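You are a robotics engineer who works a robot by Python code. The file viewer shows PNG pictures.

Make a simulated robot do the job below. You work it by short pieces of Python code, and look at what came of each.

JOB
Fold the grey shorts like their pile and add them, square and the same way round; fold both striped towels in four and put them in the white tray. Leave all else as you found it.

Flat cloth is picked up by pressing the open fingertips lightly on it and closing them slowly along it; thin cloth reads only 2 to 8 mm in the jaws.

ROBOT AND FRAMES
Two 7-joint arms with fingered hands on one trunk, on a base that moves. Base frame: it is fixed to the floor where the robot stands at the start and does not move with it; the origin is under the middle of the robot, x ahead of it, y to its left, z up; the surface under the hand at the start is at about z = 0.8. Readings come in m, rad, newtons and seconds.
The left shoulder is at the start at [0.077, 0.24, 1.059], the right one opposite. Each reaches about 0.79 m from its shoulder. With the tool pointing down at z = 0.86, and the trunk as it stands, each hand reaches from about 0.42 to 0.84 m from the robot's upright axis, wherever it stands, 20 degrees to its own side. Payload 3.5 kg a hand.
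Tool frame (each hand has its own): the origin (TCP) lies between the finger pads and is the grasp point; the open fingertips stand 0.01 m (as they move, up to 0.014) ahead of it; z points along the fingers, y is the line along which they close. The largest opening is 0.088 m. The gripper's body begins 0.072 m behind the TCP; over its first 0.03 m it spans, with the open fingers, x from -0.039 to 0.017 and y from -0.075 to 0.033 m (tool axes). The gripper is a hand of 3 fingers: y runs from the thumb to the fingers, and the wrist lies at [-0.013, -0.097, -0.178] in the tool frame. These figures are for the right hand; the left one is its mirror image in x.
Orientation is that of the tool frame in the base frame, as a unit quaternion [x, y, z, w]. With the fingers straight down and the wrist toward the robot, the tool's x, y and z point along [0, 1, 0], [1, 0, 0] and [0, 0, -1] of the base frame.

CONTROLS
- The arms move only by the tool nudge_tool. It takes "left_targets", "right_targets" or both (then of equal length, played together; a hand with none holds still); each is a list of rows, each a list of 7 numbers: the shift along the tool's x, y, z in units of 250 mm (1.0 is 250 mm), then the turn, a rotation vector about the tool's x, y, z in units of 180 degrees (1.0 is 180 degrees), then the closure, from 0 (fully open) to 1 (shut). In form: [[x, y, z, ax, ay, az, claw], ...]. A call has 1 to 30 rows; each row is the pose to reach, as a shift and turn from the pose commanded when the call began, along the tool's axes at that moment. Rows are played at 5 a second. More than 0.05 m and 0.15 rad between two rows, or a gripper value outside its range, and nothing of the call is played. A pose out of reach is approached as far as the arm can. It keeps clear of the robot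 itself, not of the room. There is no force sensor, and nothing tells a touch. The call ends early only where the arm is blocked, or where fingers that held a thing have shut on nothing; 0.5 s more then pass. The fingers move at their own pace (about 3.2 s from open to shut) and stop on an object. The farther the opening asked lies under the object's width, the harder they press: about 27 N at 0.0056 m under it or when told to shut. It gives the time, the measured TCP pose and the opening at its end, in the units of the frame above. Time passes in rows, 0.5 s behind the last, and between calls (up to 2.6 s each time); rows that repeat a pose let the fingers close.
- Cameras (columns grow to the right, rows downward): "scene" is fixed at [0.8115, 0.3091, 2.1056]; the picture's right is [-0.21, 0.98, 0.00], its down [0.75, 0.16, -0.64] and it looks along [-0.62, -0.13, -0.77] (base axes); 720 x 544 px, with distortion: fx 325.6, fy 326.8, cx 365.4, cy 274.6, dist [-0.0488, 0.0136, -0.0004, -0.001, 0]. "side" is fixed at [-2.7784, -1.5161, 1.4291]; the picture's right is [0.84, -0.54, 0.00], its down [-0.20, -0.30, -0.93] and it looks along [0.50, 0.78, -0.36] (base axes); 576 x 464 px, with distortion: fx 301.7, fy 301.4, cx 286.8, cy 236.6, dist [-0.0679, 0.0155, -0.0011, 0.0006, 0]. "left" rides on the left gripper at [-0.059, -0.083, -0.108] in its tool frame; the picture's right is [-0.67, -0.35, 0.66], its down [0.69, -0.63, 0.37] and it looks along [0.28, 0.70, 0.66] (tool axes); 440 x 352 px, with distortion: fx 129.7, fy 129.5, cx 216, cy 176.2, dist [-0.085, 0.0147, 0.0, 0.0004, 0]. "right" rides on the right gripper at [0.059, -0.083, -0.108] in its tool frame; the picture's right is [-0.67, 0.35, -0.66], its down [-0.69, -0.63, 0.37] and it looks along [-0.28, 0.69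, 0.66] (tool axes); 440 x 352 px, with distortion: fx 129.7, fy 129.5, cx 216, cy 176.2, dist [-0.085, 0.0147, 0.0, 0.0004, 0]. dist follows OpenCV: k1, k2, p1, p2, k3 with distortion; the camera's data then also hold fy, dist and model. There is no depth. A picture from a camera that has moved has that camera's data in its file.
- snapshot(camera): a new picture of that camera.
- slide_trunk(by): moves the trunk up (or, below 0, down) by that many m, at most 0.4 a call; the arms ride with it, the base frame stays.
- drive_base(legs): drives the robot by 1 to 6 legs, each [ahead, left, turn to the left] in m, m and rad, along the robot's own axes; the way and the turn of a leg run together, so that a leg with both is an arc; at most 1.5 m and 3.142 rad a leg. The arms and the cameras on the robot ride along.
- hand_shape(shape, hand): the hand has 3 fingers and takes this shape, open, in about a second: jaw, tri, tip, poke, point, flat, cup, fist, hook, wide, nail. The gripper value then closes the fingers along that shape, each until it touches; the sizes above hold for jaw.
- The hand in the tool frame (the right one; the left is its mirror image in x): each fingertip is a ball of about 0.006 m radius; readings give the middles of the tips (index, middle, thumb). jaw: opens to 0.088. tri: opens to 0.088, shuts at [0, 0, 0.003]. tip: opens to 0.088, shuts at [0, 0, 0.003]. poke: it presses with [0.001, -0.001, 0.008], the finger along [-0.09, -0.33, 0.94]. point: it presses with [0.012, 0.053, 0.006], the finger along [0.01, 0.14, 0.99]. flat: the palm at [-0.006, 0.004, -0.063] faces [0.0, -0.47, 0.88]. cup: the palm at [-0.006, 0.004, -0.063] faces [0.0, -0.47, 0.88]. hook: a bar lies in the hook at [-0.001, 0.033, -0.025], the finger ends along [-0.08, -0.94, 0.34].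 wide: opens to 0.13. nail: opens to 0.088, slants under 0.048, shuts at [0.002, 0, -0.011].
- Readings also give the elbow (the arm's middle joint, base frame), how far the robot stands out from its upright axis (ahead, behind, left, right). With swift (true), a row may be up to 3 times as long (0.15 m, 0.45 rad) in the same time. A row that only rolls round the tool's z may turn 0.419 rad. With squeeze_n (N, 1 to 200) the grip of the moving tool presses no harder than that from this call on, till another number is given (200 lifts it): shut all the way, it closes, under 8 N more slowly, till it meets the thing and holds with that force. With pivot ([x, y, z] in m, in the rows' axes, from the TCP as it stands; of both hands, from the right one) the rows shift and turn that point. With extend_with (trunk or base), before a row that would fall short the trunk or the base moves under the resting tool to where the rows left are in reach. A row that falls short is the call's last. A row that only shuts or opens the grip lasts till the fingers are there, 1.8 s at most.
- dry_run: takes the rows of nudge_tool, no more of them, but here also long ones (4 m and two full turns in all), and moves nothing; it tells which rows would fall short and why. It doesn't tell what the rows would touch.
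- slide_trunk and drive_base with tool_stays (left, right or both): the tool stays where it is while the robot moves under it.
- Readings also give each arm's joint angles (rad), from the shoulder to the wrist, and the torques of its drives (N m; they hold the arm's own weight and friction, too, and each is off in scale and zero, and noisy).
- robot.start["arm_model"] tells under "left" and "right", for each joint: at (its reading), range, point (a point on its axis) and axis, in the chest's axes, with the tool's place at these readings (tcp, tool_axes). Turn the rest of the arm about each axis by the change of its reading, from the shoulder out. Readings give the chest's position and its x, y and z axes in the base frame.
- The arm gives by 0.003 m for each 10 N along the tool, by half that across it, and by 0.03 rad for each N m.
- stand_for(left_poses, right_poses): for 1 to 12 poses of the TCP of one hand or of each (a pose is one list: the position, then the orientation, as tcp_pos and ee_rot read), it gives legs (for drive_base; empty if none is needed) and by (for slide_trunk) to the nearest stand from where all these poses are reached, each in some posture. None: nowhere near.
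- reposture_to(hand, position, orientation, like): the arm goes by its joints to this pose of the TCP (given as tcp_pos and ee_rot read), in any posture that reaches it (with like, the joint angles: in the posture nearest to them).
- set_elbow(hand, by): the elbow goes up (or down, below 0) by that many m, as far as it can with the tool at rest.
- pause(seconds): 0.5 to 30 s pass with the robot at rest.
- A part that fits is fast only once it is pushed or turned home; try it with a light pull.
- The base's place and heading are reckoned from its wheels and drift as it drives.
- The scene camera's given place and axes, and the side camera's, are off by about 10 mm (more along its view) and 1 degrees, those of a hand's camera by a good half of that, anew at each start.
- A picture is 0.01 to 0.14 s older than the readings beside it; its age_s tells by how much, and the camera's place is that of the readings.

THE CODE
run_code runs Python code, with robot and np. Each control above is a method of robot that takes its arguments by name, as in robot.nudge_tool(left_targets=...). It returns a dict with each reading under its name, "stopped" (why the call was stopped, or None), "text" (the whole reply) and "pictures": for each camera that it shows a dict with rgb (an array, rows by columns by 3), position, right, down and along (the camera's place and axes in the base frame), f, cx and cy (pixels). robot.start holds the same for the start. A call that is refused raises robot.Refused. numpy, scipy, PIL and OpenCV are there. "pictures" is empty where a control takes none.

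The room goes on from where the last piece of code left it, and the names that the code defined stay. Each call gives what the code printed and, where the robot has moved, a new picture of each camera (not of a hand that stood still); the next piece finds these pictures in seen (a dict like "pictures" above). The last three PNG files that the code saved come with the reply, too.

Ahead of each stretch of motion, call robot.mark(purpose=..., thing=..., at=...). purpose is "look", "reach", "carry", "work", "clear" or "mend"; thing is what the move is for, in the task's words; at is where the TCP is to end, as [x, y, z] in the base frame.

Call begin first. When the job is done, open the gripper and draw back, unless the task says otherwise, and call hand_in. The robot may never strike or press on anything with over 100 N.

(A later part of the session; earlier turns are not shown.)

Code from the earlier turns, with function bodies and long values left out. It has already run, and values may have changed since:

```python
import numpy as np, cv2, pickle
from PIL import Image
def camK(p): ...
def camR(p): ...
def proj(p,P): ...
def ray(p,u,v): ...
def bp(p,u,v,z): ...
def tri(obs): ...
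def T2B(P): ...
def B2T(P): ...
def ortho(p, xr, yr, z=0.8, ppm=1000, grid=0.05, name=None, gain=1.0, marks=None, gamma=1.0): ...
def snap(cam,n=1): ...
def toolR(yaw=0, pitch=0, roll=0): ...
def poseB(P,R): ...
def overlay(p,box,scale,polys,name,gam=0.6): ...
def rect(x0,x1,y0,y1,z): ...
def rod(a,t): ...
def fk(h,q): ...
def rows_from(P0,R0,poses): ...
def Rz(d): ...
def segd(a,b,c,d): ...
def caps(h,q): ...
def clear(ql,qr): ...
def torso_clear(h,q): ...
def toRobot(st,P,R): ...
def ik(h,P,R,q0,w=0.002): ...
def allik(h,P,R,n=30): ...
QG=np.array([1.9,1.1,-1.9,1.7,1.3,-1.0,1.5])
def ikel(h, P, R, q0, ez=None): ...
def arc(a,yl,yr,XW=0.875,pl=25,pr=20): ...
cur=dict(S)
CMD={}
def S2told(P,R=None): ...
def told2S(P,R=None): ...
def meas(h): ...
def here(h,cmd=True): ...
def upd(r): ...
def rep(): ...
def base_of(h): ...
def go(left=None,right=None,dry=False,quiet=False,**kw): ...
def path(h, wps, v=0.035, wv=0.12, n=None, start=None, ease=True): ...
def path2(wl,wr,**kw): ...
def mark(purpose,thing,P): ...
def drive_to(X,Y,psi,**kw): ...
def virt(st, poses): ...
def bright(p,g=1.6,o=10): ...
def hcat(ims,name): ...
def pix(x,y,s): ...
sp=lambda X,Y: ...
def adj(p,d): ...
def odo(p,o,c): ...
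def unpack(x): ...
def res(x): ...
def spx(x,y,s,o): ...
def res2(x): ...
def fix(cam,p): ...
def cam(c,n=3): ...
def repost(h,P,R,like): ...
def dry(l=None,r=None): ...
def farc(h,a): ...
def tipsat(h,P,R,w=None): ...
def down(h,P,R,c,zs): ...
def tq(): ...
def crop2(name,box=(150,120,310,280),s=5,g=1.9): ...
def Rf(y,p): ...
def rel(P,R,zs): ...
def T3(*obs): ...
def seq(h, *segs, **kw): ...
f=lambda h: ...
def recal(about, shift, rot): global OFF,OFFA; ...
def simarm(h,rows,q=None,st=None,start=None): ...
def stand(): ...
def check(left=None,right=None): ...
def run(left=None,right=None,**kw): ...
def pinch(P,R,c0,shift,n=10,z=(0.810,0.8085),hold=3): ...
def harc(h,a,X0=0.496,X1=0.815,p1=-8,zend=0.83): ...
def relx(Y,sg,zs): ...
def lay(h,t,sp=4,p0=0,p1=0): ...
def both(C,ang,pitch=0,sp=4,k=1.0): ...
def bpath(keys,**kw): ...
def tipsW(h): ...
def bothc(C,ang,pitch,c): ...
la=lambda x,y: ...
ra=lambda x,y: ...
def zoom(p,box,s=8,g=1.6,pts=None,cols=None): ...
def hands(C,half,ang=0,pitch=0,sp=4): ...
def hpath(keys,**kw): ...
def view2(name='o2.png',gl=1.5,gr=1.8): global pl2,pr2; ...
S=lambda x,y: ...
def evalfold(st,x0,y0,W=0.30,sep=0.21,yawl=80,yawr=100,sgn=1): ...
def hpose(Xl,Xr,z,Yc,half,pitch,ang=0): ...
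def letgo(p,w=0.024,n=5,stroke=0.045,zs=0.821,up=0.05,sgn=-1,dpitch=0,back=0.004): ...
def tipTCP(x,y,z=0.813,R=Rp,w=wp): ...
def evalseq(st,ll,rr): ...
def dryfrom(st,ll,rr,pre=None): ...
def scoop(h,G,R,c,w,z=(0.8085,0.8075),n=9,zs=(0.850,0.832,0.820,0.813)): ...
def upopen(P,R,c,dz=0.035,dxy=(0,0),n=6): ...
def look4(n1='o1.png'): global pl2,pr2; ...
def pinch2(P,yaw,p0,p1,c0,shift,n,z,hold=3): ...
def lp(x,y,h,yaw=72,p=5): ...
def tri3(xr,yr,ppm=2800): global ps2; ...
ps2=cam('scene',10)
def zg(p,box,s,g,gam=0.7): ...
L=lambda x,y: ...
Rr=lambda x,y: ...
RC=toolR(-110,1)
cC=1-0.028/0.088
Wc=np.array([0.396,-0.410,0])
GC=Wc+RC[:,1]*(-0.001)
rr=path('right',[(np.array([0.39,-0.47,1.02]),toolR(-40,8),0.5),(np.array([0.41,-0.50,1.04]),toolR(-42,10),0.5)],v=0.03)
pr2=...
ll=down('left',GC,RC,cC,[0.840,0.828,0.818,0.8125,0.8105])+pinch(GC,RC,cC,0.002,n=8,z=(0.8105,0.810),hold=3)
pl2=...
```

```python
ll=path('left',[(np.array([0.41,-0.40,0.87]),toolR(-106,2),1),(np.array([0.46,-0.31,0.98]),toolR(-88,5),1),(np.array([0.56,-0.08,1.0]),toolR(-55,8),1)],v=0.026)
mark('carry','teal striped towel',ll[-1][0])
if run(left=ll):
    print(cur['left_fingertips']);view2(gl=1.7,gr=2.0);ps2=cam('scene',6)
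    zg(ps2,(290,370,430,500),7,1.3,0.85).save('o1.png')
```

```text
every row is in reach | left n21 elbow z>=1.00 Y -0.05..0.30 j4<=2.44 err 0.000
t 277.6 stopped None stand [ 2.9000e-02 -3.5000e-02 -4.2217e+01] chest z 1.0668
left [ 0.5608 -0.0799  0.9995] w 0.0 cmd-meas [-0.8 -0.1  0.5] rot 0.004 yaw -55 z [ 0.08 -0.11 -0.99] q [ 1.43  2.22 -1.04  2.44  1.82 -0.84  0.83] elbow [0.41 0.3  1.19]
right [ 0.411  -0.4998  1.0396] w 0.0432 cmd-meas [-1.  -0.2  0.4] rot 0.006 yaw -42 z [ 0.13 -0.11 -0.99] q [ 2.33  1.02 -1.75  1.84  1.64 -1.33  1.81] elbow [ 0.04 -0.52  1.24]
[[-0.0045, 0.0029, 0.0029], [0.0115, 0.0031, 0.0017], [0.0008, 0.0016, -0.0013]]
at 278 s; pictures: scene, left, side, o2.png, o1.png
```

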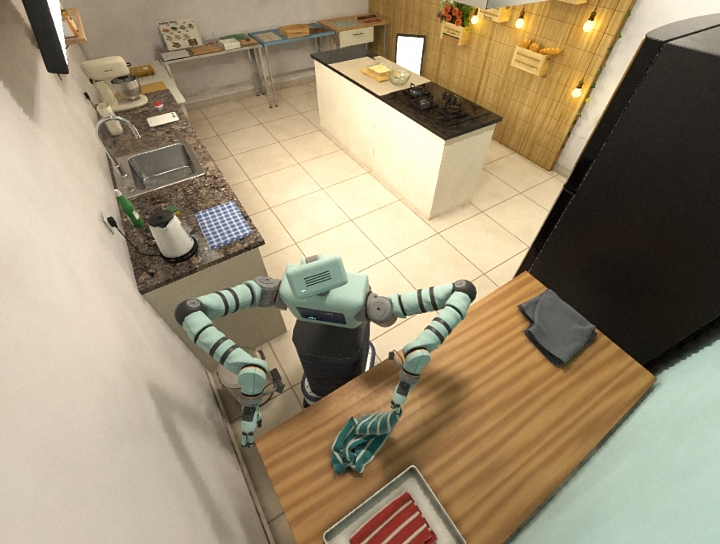

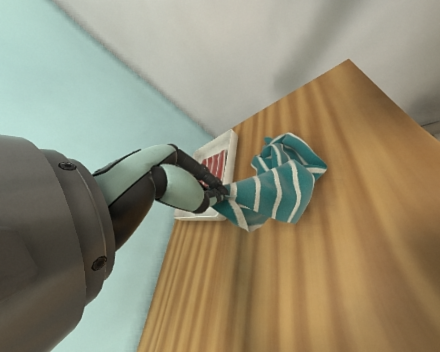

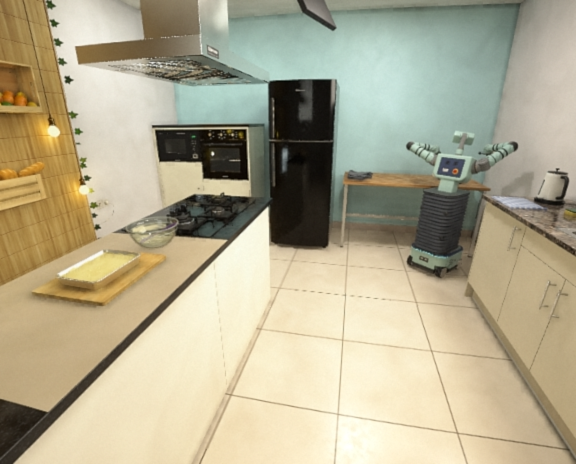

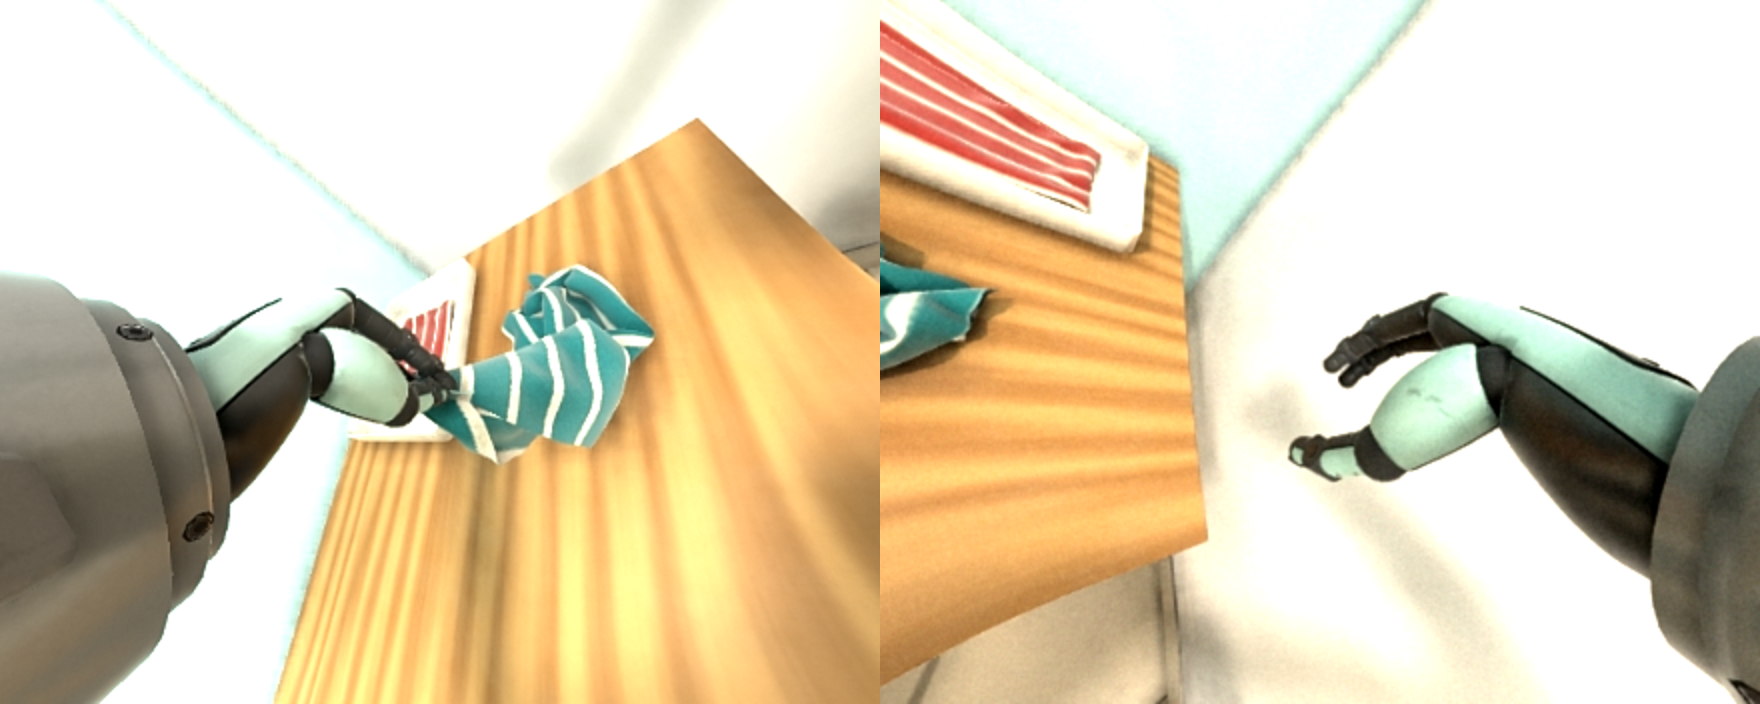

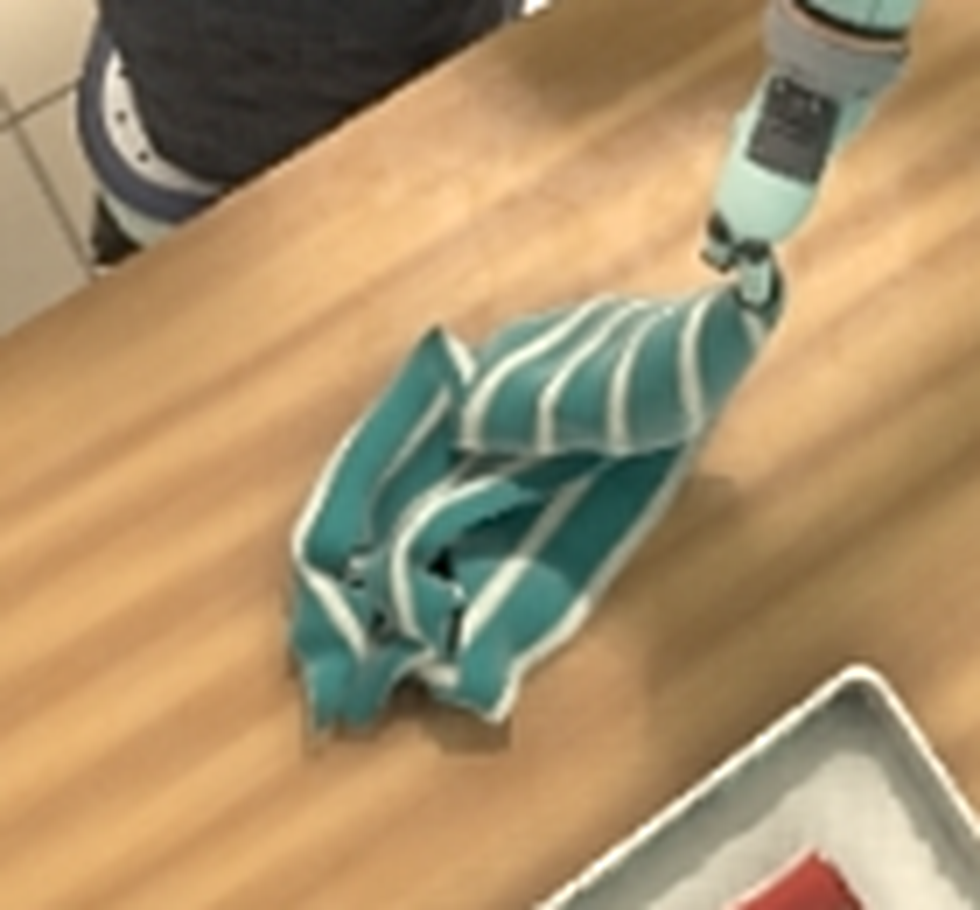

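```python
pl2=cam('left',8);psd=snap('side',6)
zoom(pl2,(200,120,340,245),9,1.7).save('o1.png')
ortho(bright(ps2,1.5),(0.38,0.68),(-0.36,-0.02),z=0.82,ppm=3000,grid=0.02,name='o2.png');print(B2T(pl2['position']))
```

```text
[ 0.46029441 -0.03181201  1.09618204]
at 278 s; pictures: o1.png, o2.png
```

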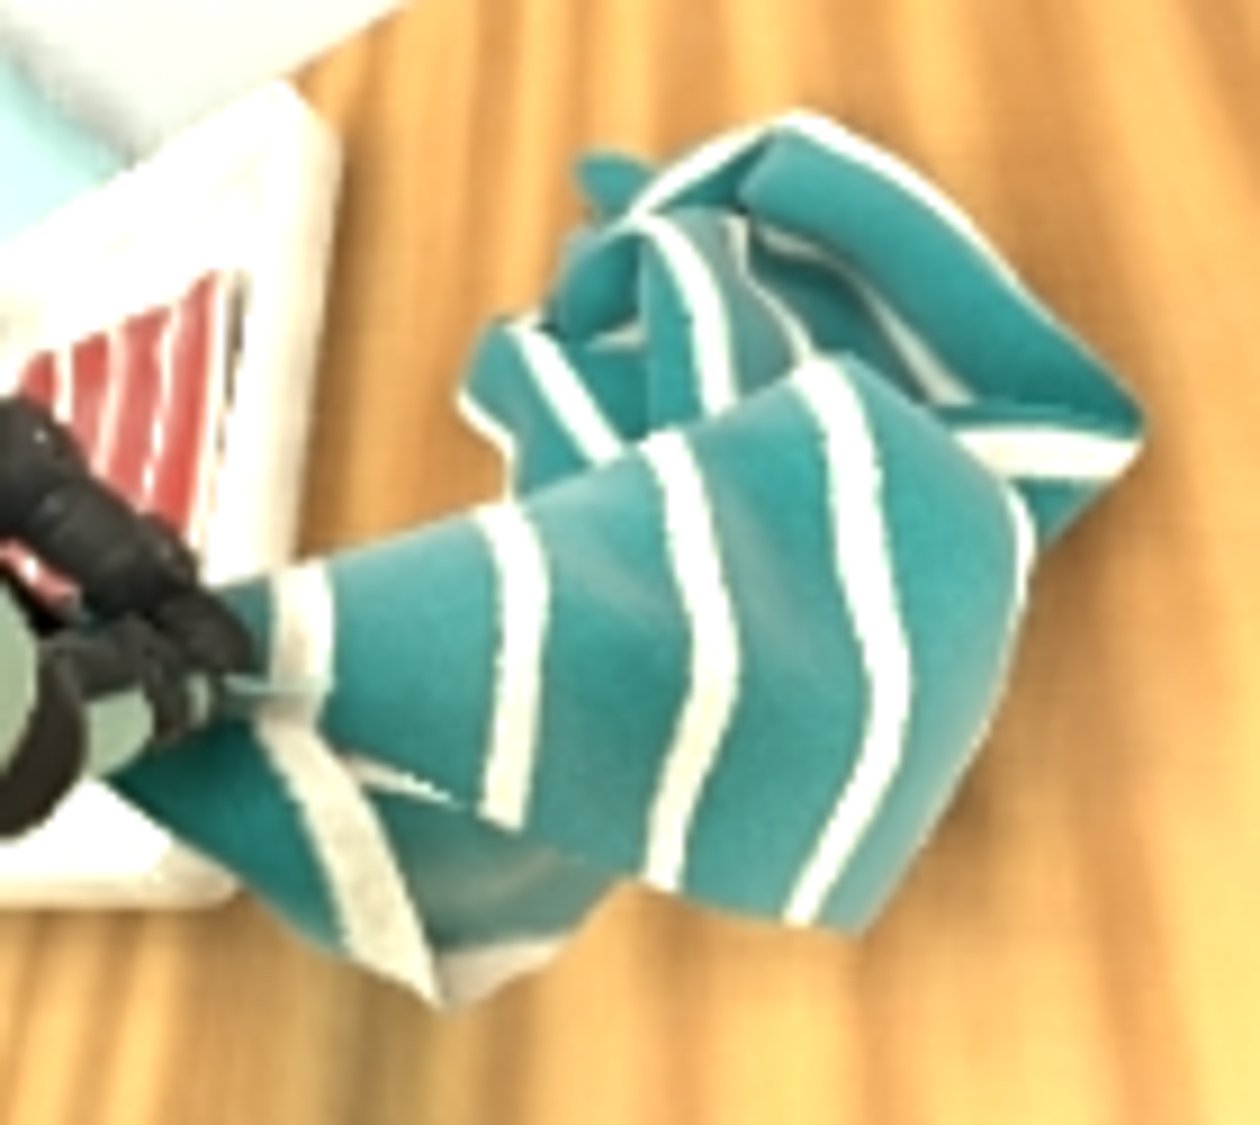

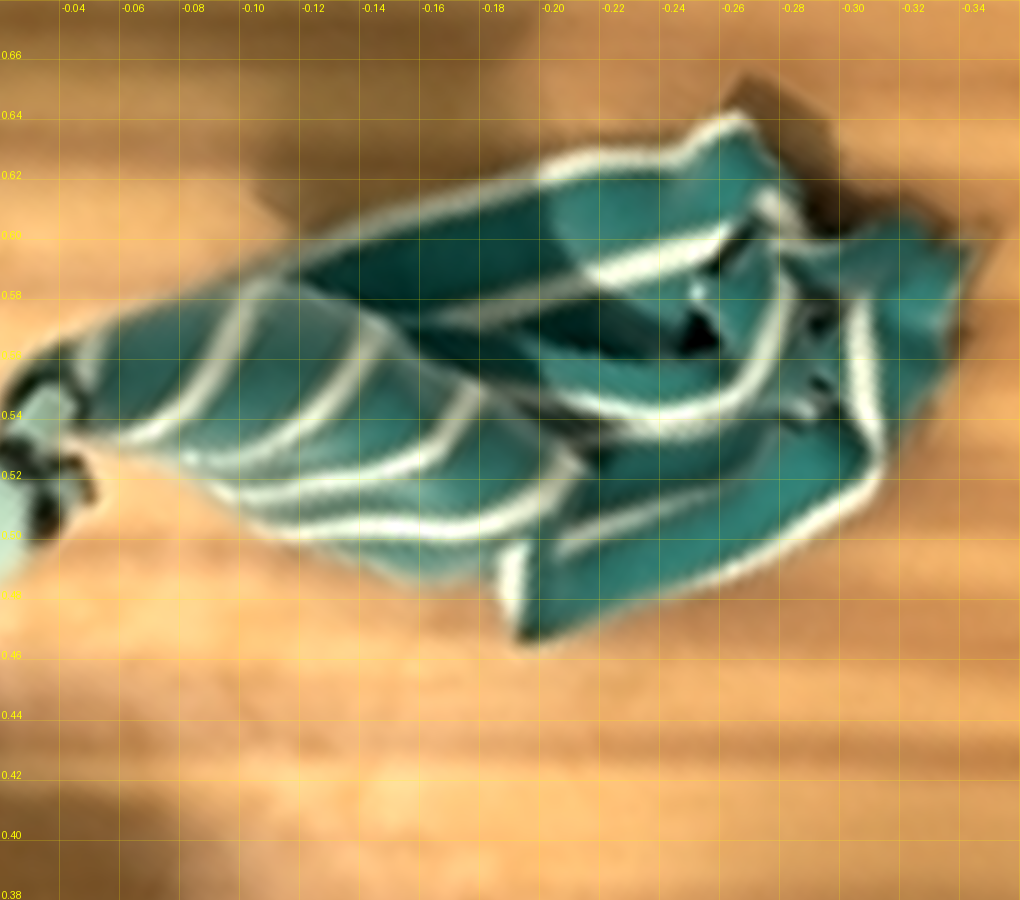

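```python
ST1=np.array([-0.04,0.21,0])
vl,vr=virt(ST1,[(np.array([0.48,0.44,1.17]),toolR(-20,22),1),(np.array([0.46,0.13,0.97]),toolR(60,25),0.5)])
print(vl[0],vr[0])
m=path2([vl],[vr],v=0.025)
mark('carry','teal striped towel',[0.48,0.44,1.17])
if run(**m):
    print(cur['left_fingertips'])
    ps2=cam('scene',3);view2(gl=1.7,gr=2.0)
```

```text
[ 0.56819636 -0.21444856  1.17      ] [ 0.34508247 -0.4305971   0.97      ]
every row is in reach | left n11 elbow z>=1.17 Y 0.18..0.30 j4<=2.42 err 0.000 | right n11 elbow z>=1.17 Y -0.57..-0.53 j4<=2.20 err 0.000
t 280.9 stopped None stand [ 2.8000e-02 -3.6000e-02 -4.2223e+01] chest z 1.0667
left [ 0.5683 -0.2153  1.1698] w 0.0 cmd-meas [-0.1  0.9  0.2] rot 0.001 yaw -62 z [ 0.17 -0.33 -0.93] q [ 1.7   1.62 -0.71  2.04  1.92 -1.38  1.05] elbow [0.53 0.18 1.17]
right [ 0.3454 -0.4312  0.9689] w 0.0432 cmd-meas [-0.3  0.6  1.1] rot 0.002 yaw 18 z [ 0.4   0.13 -0.91] q [ 2.06  1.41 -1.83  2.19  1.43 -0.17  0.45] elbow [-0.07 -0.56  1.18]
[[-0.0054, 0.0032, 0.0029], [0.008, 0.0043, 0.0017], [0.0008, 0.0008, 0.0001]]
at 282 s; pictures: scene, right, left, side, o2.png
```

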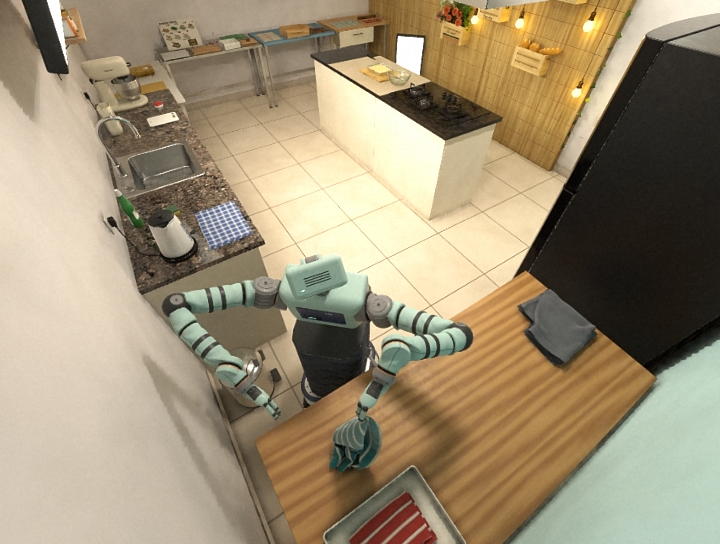

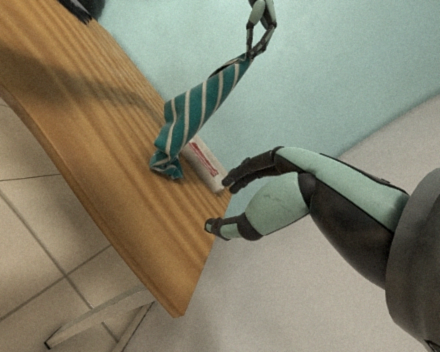

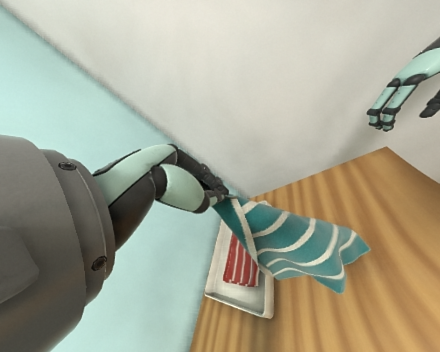

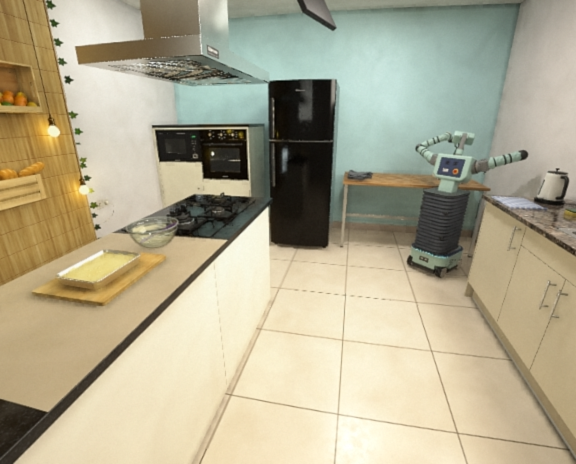

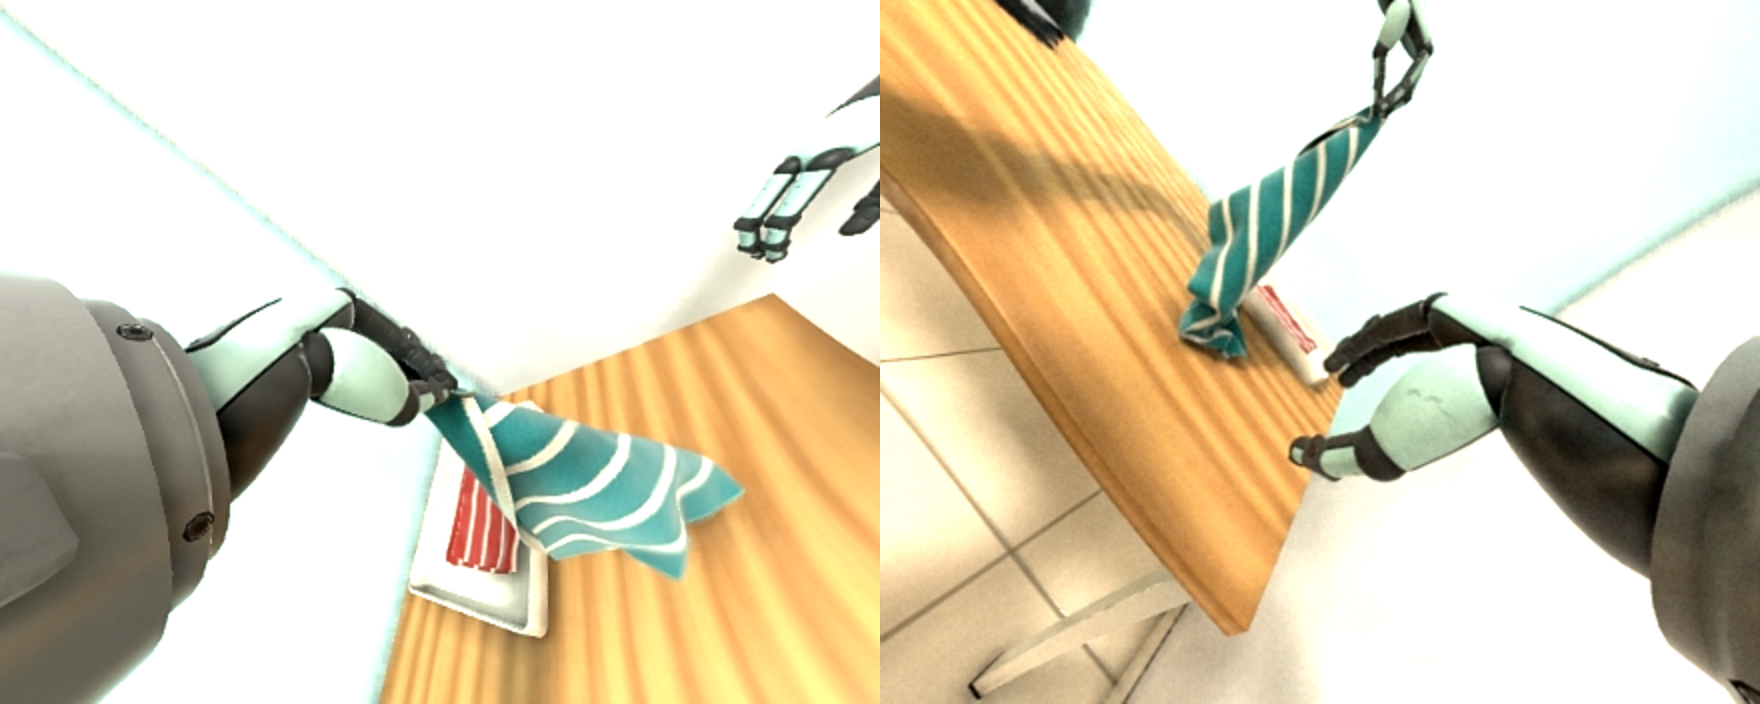

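```python
pl2=cam('left',6);pr2=cam('right',6);ps2=cam('scene',6);psd=snap('side',5)
zoom(pl2,(200,180,385,300),8,1.5).save('o1.png')
hcat([zoom(pr2,(135,35,270,190),7,2.1),zg(ps2,(320,400,395,485),11,1.3,0.8)],'o2.png')
```

```text
at 283 s; pictures: o1.png, o2.png
```

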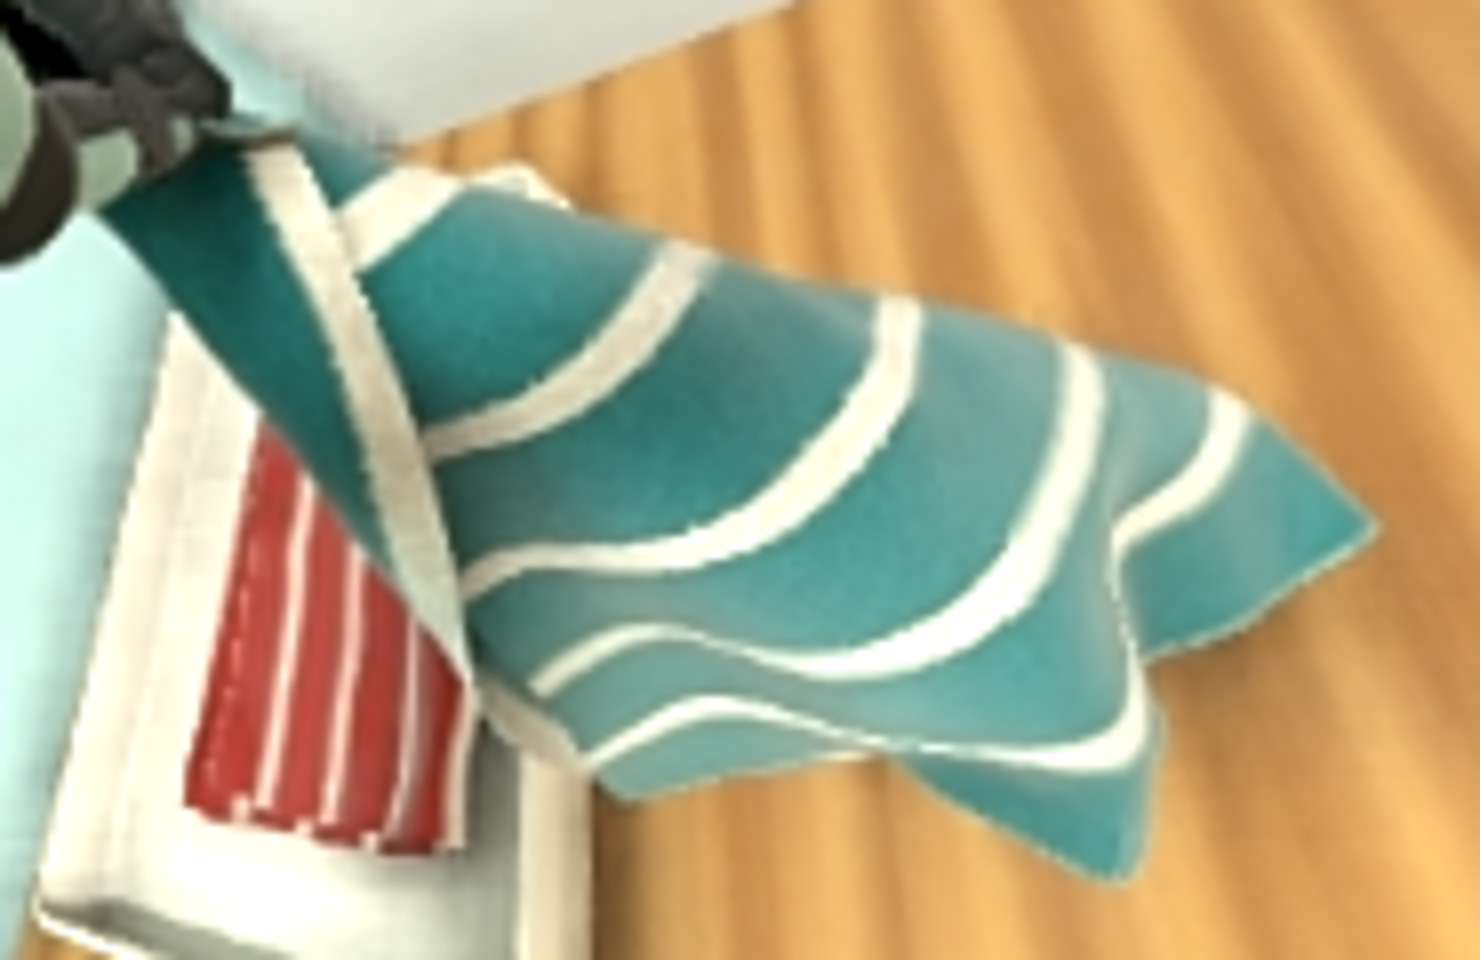

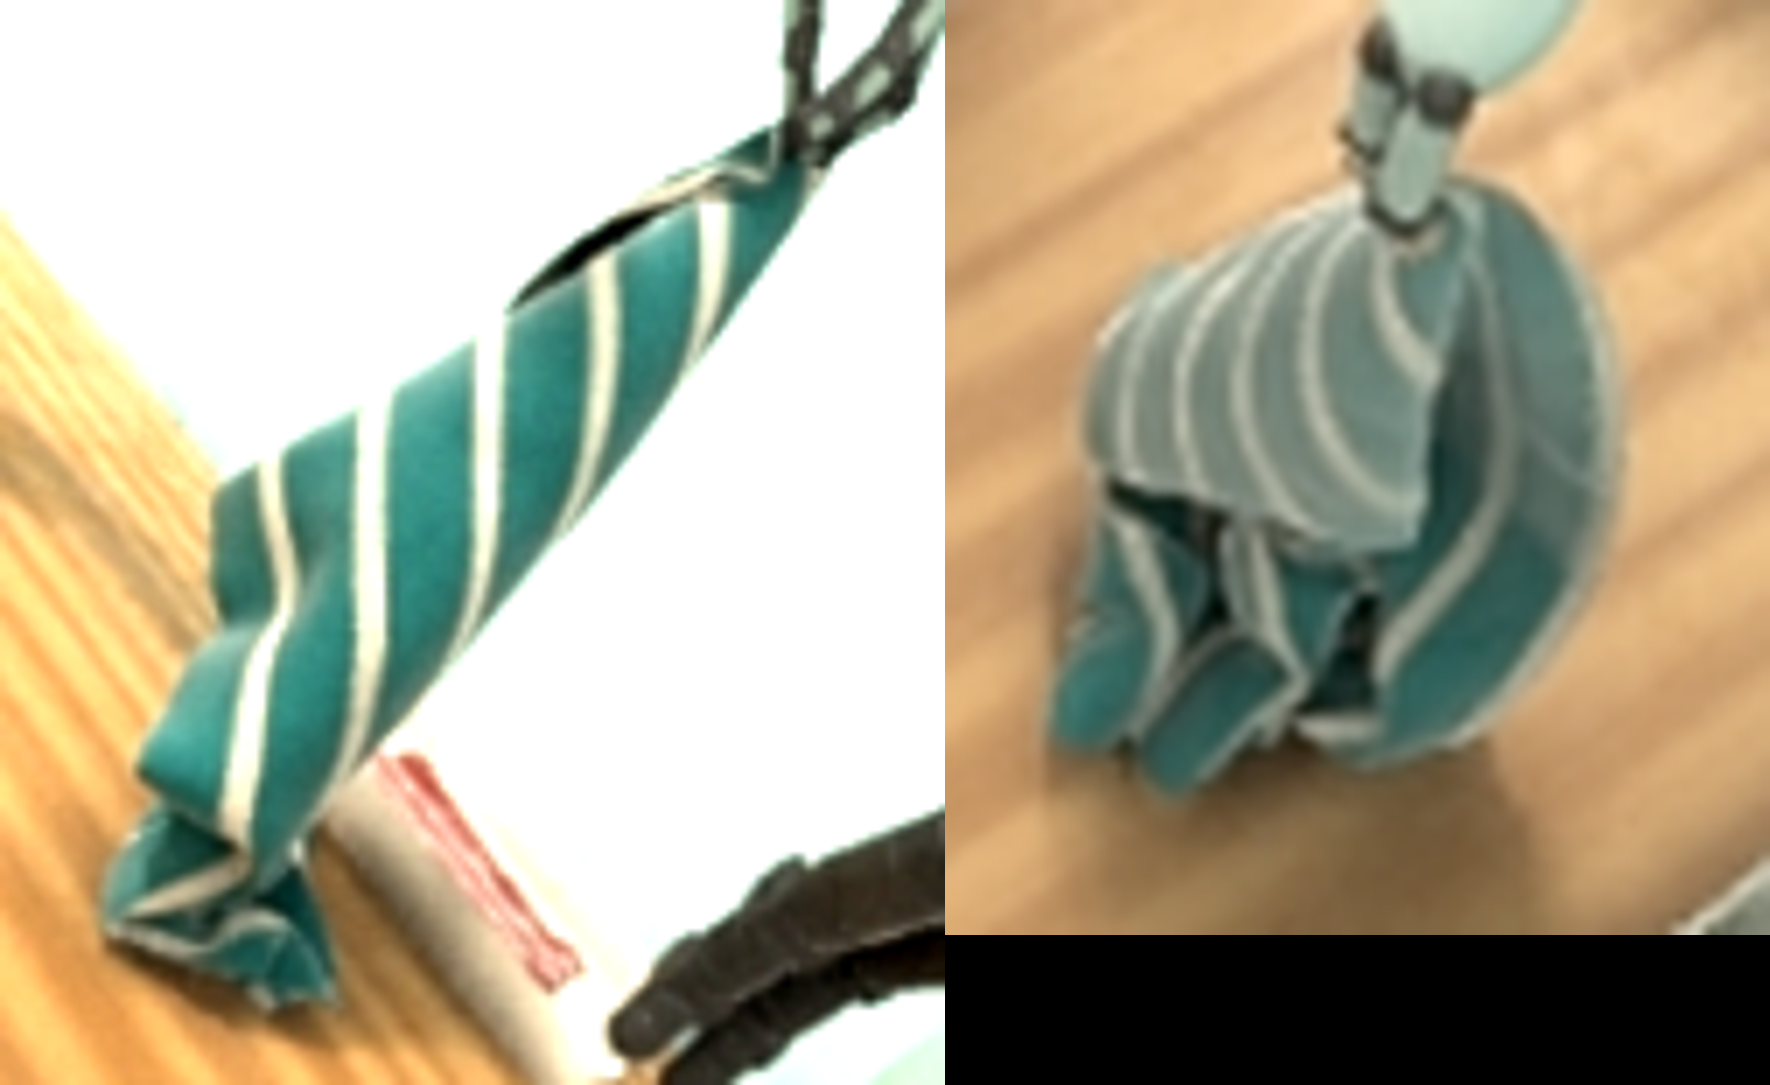

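```python
Pl=here('left')[0];c=B2T(pl2['position'])
def onray(p,uv,cond,ts=np.linspace(0.05,0.7,1300)):
    c=B2T(p['position']);d=B2T(bp(p,*uv,0.5))-c;d/=np.linalg.norm(d);X=c+ts[:,None]*d;return X[np.argmin(np.abs(cond(X)))]
o=np.array([200,180])
for nm,uv,dist in(('corner',(625,798),0.275),('corner',(625,798),0.29),('s7',(590,765),0.25),('s6',(540,690),0.21),('s5',(470,590),0.17)):
    X=onray(pl2,spx(*uv,8,o),lambda X:np.where(X[:,2]<Pl[2],np.linalg.norm(X-Pl,axis=1)-dist,9));print(nm,np.round(X,3),np.round(X-Pl,3))
L=lambda x,y:(pl2,spx(x,y,8,o));Rr=lambda x,y:(pr2,spx(x,y,7,np.array([135,35])))
print(T3(L(1115,880),Rr(213,490)),T3(L(1380,525),Rr(140,770)))
```

```text
corner [ 0.65 -0.18  0.91] [ 0.081  0.035 -0.26 ]
corner [ 0.657 -0.182  0.896] [ 0.089  0.033 -0.274]
s7 [ 0.646 -0.183  0.934] [ 0.078  0.031 -0.236]
s6 [ 0.637 -0.193  0.973] [ 0.069  0.022 -0.197]
s5 [ 0.631 -0.205  1.012] [ 0.062  0.009 -0.158]
(array([ 0.5329, -0.1717,  0.9335]), [array([1., 1.]), array([0.5, 0.3])]) (array([ 0.476 , -0.2564,  0.8689]), [array([-0., -0.]), array([-0., -0.])])
at 283 s; pictures: none, as the robot has not moved
```

```python
for yw,pt,P in((-125,30,[0.47,0.38,1.28]),(-140,25,[0.45,0.38,1.28]),(-110,35,[0.47,0.38,1.28])):
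    vl,=virt(ST1,[(np.array(P),toolR(yw,pt),1)])
    ll=path('left',[vl],v=0.025);print(yw,pt);check(left=ll);print(np.round(simarm('left',ll)[-1][0],2))
```

```text
-125 30
left hand would fall short: row 12, 13, 14, 15, 16, 17, 18 (row 12: joint 5 at its end (1 is at the shoulder); short by 0.003 m and 0.052 rad | left n18 elbow z>=1.10 Y -0.11..0.18 j4<=2.01 err 0.126
[ 1.85  0.51  0.23  0.97  2.83 -2.56  0.38]
-140 25
left hand would fall short: row 13, 14, 15, 16, 17, 18, 19, 20, 21 (row 13: joint 5 at its end (1 is at the shoulder); short by 0.01 m and 0.14 rad | left n21 elbow z>=1.10 Y -0.12..0.18 j4<=2.02 err 0.189
[ 1.78  0.47  0.15  1.18  2.83 -2.42  0.29]
-110 35
left hand would fall short: row 13, 14, 15, 16 (row 13: joint 5 at its end (1 is at the shoulder); short by 0.006 m and 0.07 rad; another posture of the arm reaches the last pose | left n16 elbow z>=1.11 Y -0.09..0.18 j4<=2.02 err 0.061
[ 1.8   0.59  0.25  1.03  2.83 -2.52  0.46]
at 283 s; pictures: scene, side
```

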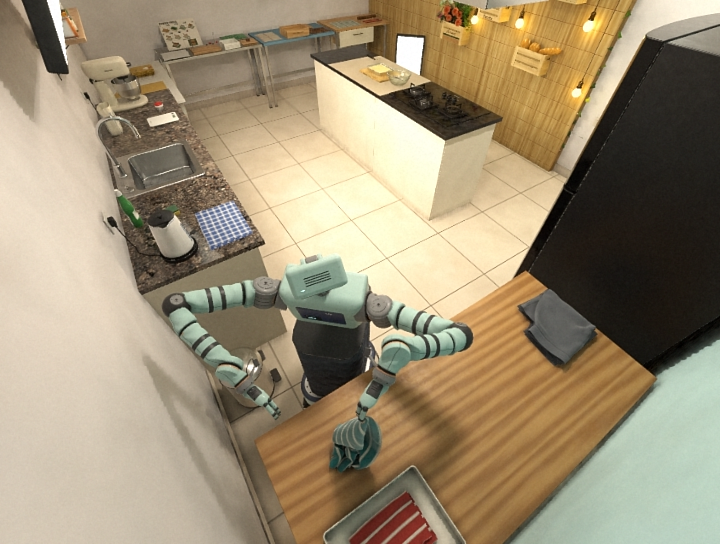

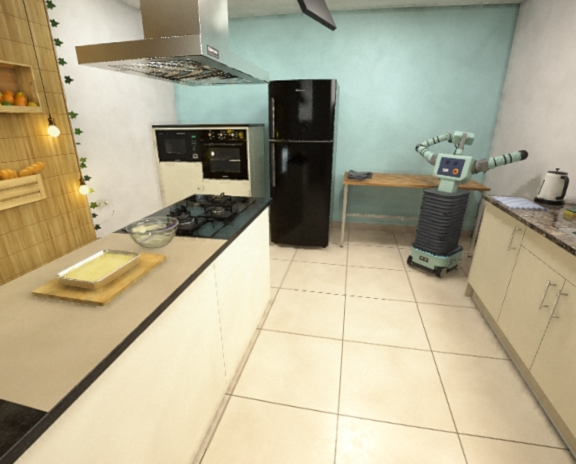

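```python
for yw,pt,P in((-125,30,[0.47,0.38,1.28]),(-110,35,[0.47,0.38,1.28]),(-120,25,[0.45,0.42,1.17]),(-120,25,[0.45,0.42,1.10]),(-100,45,[0.47,0.35,1.27]),(-90,50,[0.47,0.33,1.27]),(45,20,[0.47,0.40,1.25]),(70,10,[0.50,0.45,1.25])):
    for q0 in (QG,[2.5,1.5,-1.9,1.7,1.8,-0.8,0.2]):
        q,e=ikel('left',*toRobot(ST1,np.array(P),toolR(yw,pt)),q0);print(yw,pt,P,np.round(q,2),'%.3f'%e,np.round(caps('left',q)[0][1],2))
```

```text
-125 30 [0.47, 0.38, 1.28] [ 2.29  0.94 -1.53  0.62 -1.2   2.83  0.63] 0.023 [0.35 0.33 1.24]
-125 30 [0.47, 0.38, 1.28] [ 1.84  0.52  0.22  0.98  2.83 -2.55  0.37] 0.126 [0.41 0.27 1.12]
-110 35 [0.47, 0.38, 1.28] [ 1.79  0.6   0.24  1.03  2.83 -2.51  0.45] 0.061 [0.4  0.29 1.12]
-110 35 [0.47, 0.38, 1.28] [ 1.79  0.6   0.24  1.03  2.83 -2.5   0.45] 0.061 [0.4  0.3  1.12]
-120 25 [0.45, 0.42, 1.17] [ 2.34  1.21 -1.91  1.09 -0.81  2.35  0.72] 0.000 [0.31 0.4  1.23]
-120 25 [0.45, 0.42, 1.17] [ 1.41  0.77 -0.01  1.49  2.83 -2.23  0.11] 0.119 [0.38 0.37 1.02]
-120 25 [0.45, 0.42, 1.1] [ 2.23  1.27 -1.91  1.27 -0.73  2.13  0.74] 0.000 [0.3  0.42 1.21]
-120 25 [0.45, 0.42, 1.1] [ 1.25  0.82 -0.08  1.58  2.83 -2.18 -0.05] 0.101 [0.35 0.39 0.99]
-100 45 [0.47, 0.35, 1.27] [ 2.43  1.24 -1.89  1.17 -0.16  1.71  1.3 ] 0.000 [0.29 0.4  1.25]
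-100 45 [0.47, 0.35, 1.27] [ 1.67  0.74  0.03  1.16  2.83 -2.08  0.18] 0.002 [0.39 0.34 1.09]
-90 50 [0.47, 0.33, 1.27] [ 2.47  1.36 -1.89  1.42  0.03  1.3   1.43] 0.000 [0.26 0.43 1.25]
-90 50 [0.47, 0.33, 1.27] [ 1.59  1.03 -0.32  1.4   2.83 -1.44 -0.18] 0.001 [0.35 0.41 1.1 ]
45 20 [0.47, 0.4, 1.25] [ 2.91  1.01 -1.96  1.66  2.39 -2.27  2.47] 0.000 [0.23 0.33 1.34]
45 20 [0.47, 0.4, 1.25] [ 2.94  1.   -2.    1.66  2.38 -2.23  2.44] 0.000 [0.23 0.32 1.35]
70 10 [0.5, 0.45, 1.25] [ 2.79  0.9  -2.04  1.25  2.76 -2.62  2.77] 0.000 [0.27 0.3  1.33]
70 10 [0.5, 0.45, 1.25] [ 2.81  0.89 -2.08  1.25  2.74 -2.57  2.73] 0.000 [0.26 0.29 1.33]
at 283 s; pictures: none, as the robot has not moved
```

```python
ST5=np.array([-0.04,0.0,0])
for yw,pt,P in((55,10,[0.51,0.17,1.20]),(45,15,[0.51,0.17,1.20]),(55,5,[0.52,0.2,1.17])):
    vl=virt(ST5,[(np.array(P),toolR(yw,pt),1),(np.array([0.53,0.22,1.08]),toolR(yw,pt),1),(np.array([0.57,0.36,0.93]),toolR(yw-10,pt),1)])
    ll=path('left',vl,v=0.03);print(yw,pt,np.round(vl[0][0],3));check(left=ll);print(np.round(simarm('left',ll)[-1][0],2))
```

```text
55 10 [ 0.55 -0.28  1.2 ]
every row is in reach | left n26 elbow z>=1.15 Y -0.01..0.17 j4<=2.04 err 0.000
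[ 1.86  1.38 -1.63  1.83  1.48 -1.7   2.26]
45 15 [ 0.55 -0.28  1.2 ]
every row is in reach | left n24 elbow z>=1.14 Y 0.00..0.17 j4<=2.04 err 0.000
[ 1.78  1.46 -1.57  1.93  1.27 -1.56  2.14]
55 5 [ 0.578 -0.264  1.17 ]
every row is in reach | left n25 elbow z>=1.14 Y 0.01..0.17 j4<=2.04 err 0.000
[ 1.79  1.38 -1.52  1.77  1.56 -1.71  2.17]
at 283 s; pictures: scene, side
```

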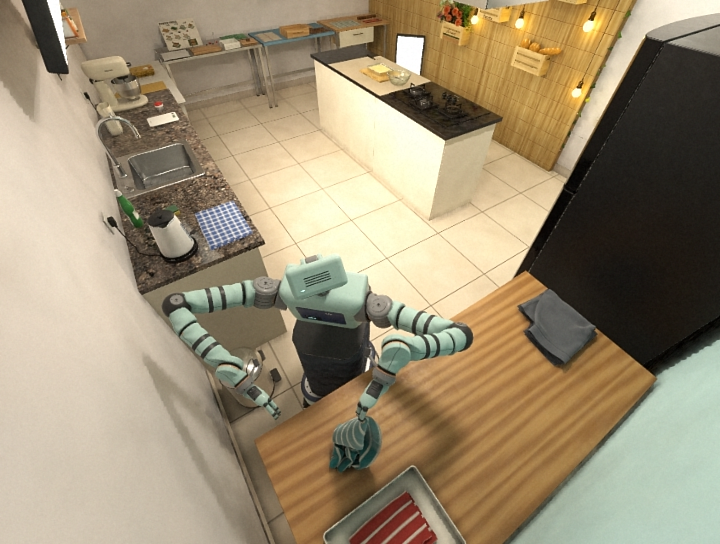

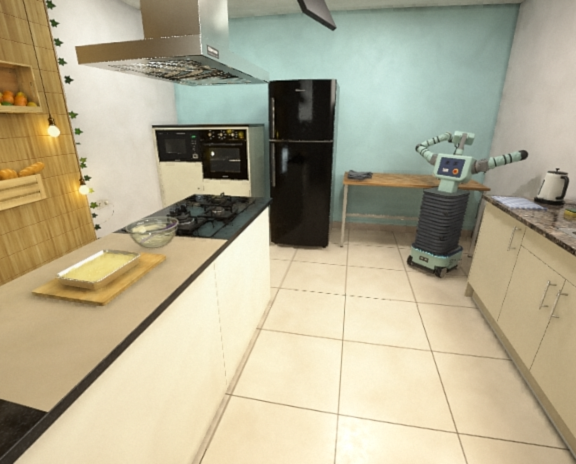

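```python
vl,=virt(ST5,[(np.array([0.50,0.19,1.27]),toolR(50,15),1)])
ll=path('left',[vl],wv=0.10)
mark('carry','teal striped towel',[0.50,0.19,1.27])
if run(left=ll):
    if True:
        drive_to(*ST5);CMD.clear()
    print(cur['left_fingertips'])
    ps2=cam('scene',3);view2(gl=1.6,gr=1.9)
```

```text
every row is in reach | left n15 elbow z>=1.16 Y 0.00..0.18 j4<=2.04 err 0.000
t 287.0 stopped None stand [ 2.8000e-02 -3.7000e-02 -4.2223e+01] chest z 1.0663
left [ 0.5569 -0.2588  1.2697] w 0.0 cmd-meas [-0.9  0.4  0.3] rot 0.005 yaw 8 z [ 0.26  0.03 -0.97] q [ 2.73  0.94 -1.77  1.38  2.49 -2.51  2.54] elbow [0.43 0.01 1.33]
right [ 0.3447 -0.432   0.969 ] w 0.0432 cmd-meas [0.3 1.4 1. ] rot 0.004 yaw 18 z [ 0.41  0.13 -0.9 ] q [ 2.06  1.41 -1.83  2.19  1.43 -0.17  0.46] elbow [-0.07 -0.56  1.18]
t 289.6 stopped None stand [-0.04  -0.     0.147] chest z 1.0662
left [0.5005 0.1921 1.2688] w 0.0 cmd-meas [-2.8 -3.6  1.2] rot 0.003 yaw 50 z [ 0.17  0.2  -0.97] q [ 2.73  0.94 -1.77  1.38  2.49 -2.51  2.54] elbow [0.23 0.31 1.33]
right [ 0.4604 -0.0786  0.9684] w 0.0432 cmd-meas [-3.2 -2.1  1.6] rot 0.004 yaw 60 z [ 0.21  0.37 -0.91] q [ 2.06  1.41 -1.83  2.19  1.43 -0.17  0.46] elbow [ 0.24 -0.46  1.18]
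[[-0.0054, 0.0032, 0.0029], [0.0062, 0.0058, 0.0029], [0.0009, 0.0018, 0.0005]]
at 291 s; pictures: scene, right, left, side, o2.png
```

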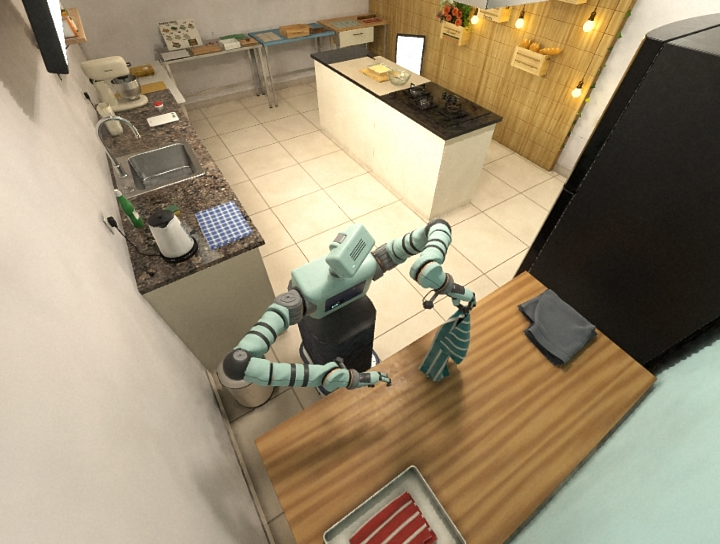

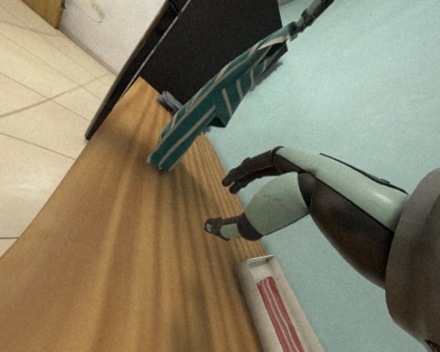

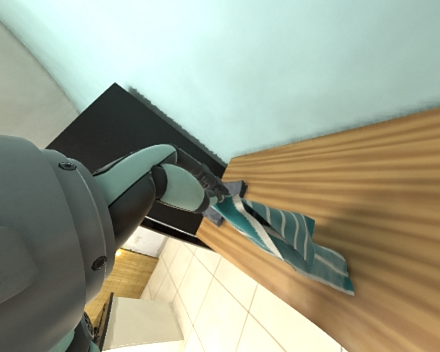

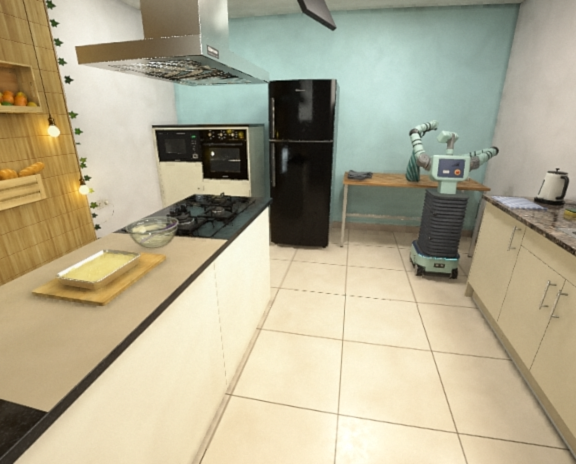

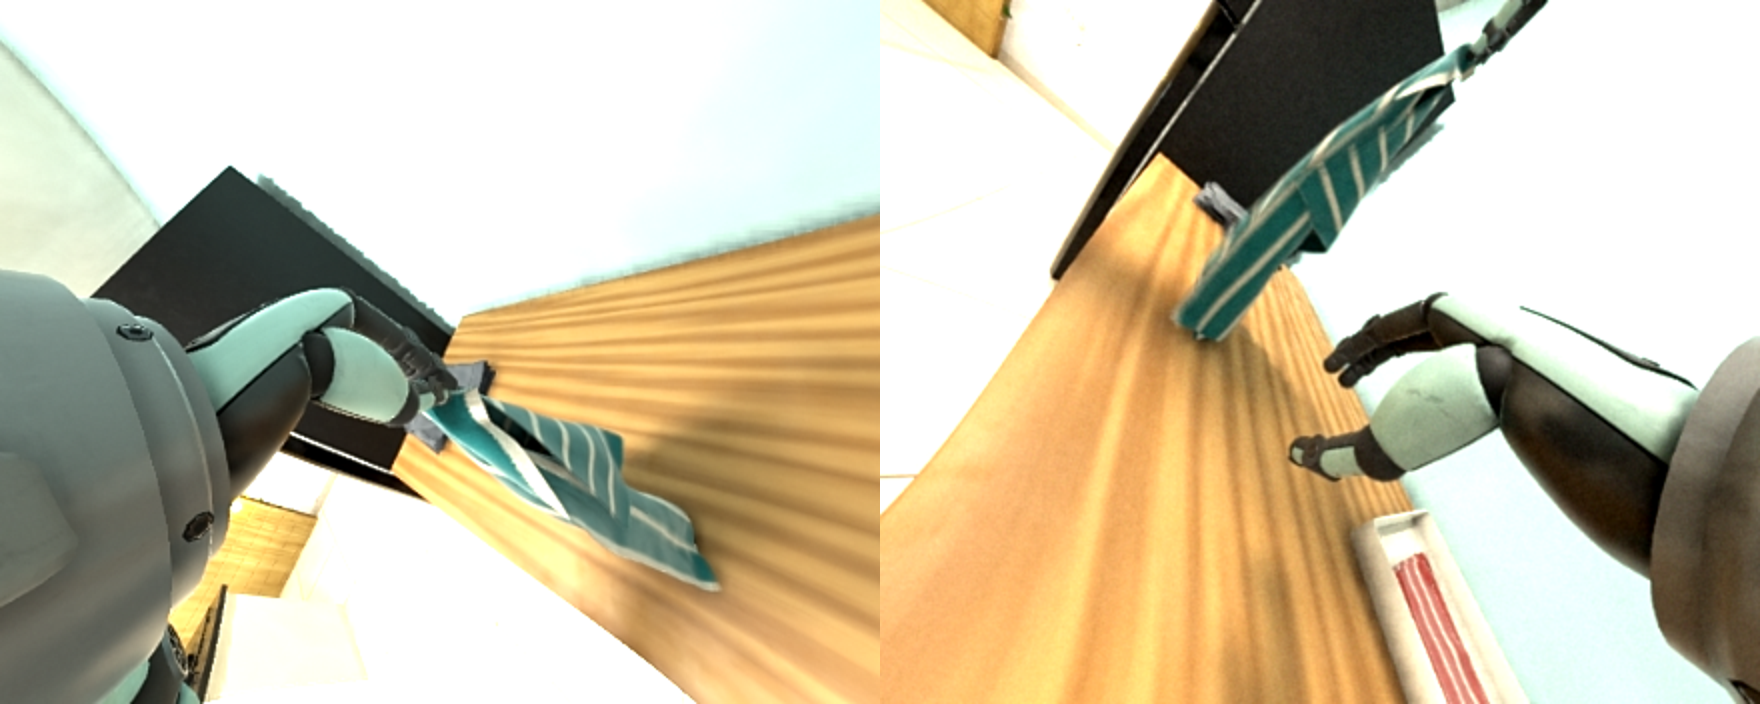

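```python
pl2=cam('left',5);pr2=cam('right',5);ps2=cam('scene',5)
zoom(pl2,(200,180,375,305),8,1.5).save('o1.png')
hcat([zoom(pr2,(135,10,305,180),6,2.1),zg(ps2,(405,290,490,390),10,1.3,0.8)],'o2.png')
```

```text
at 293 s; pictures: o1.png, o2.png
```

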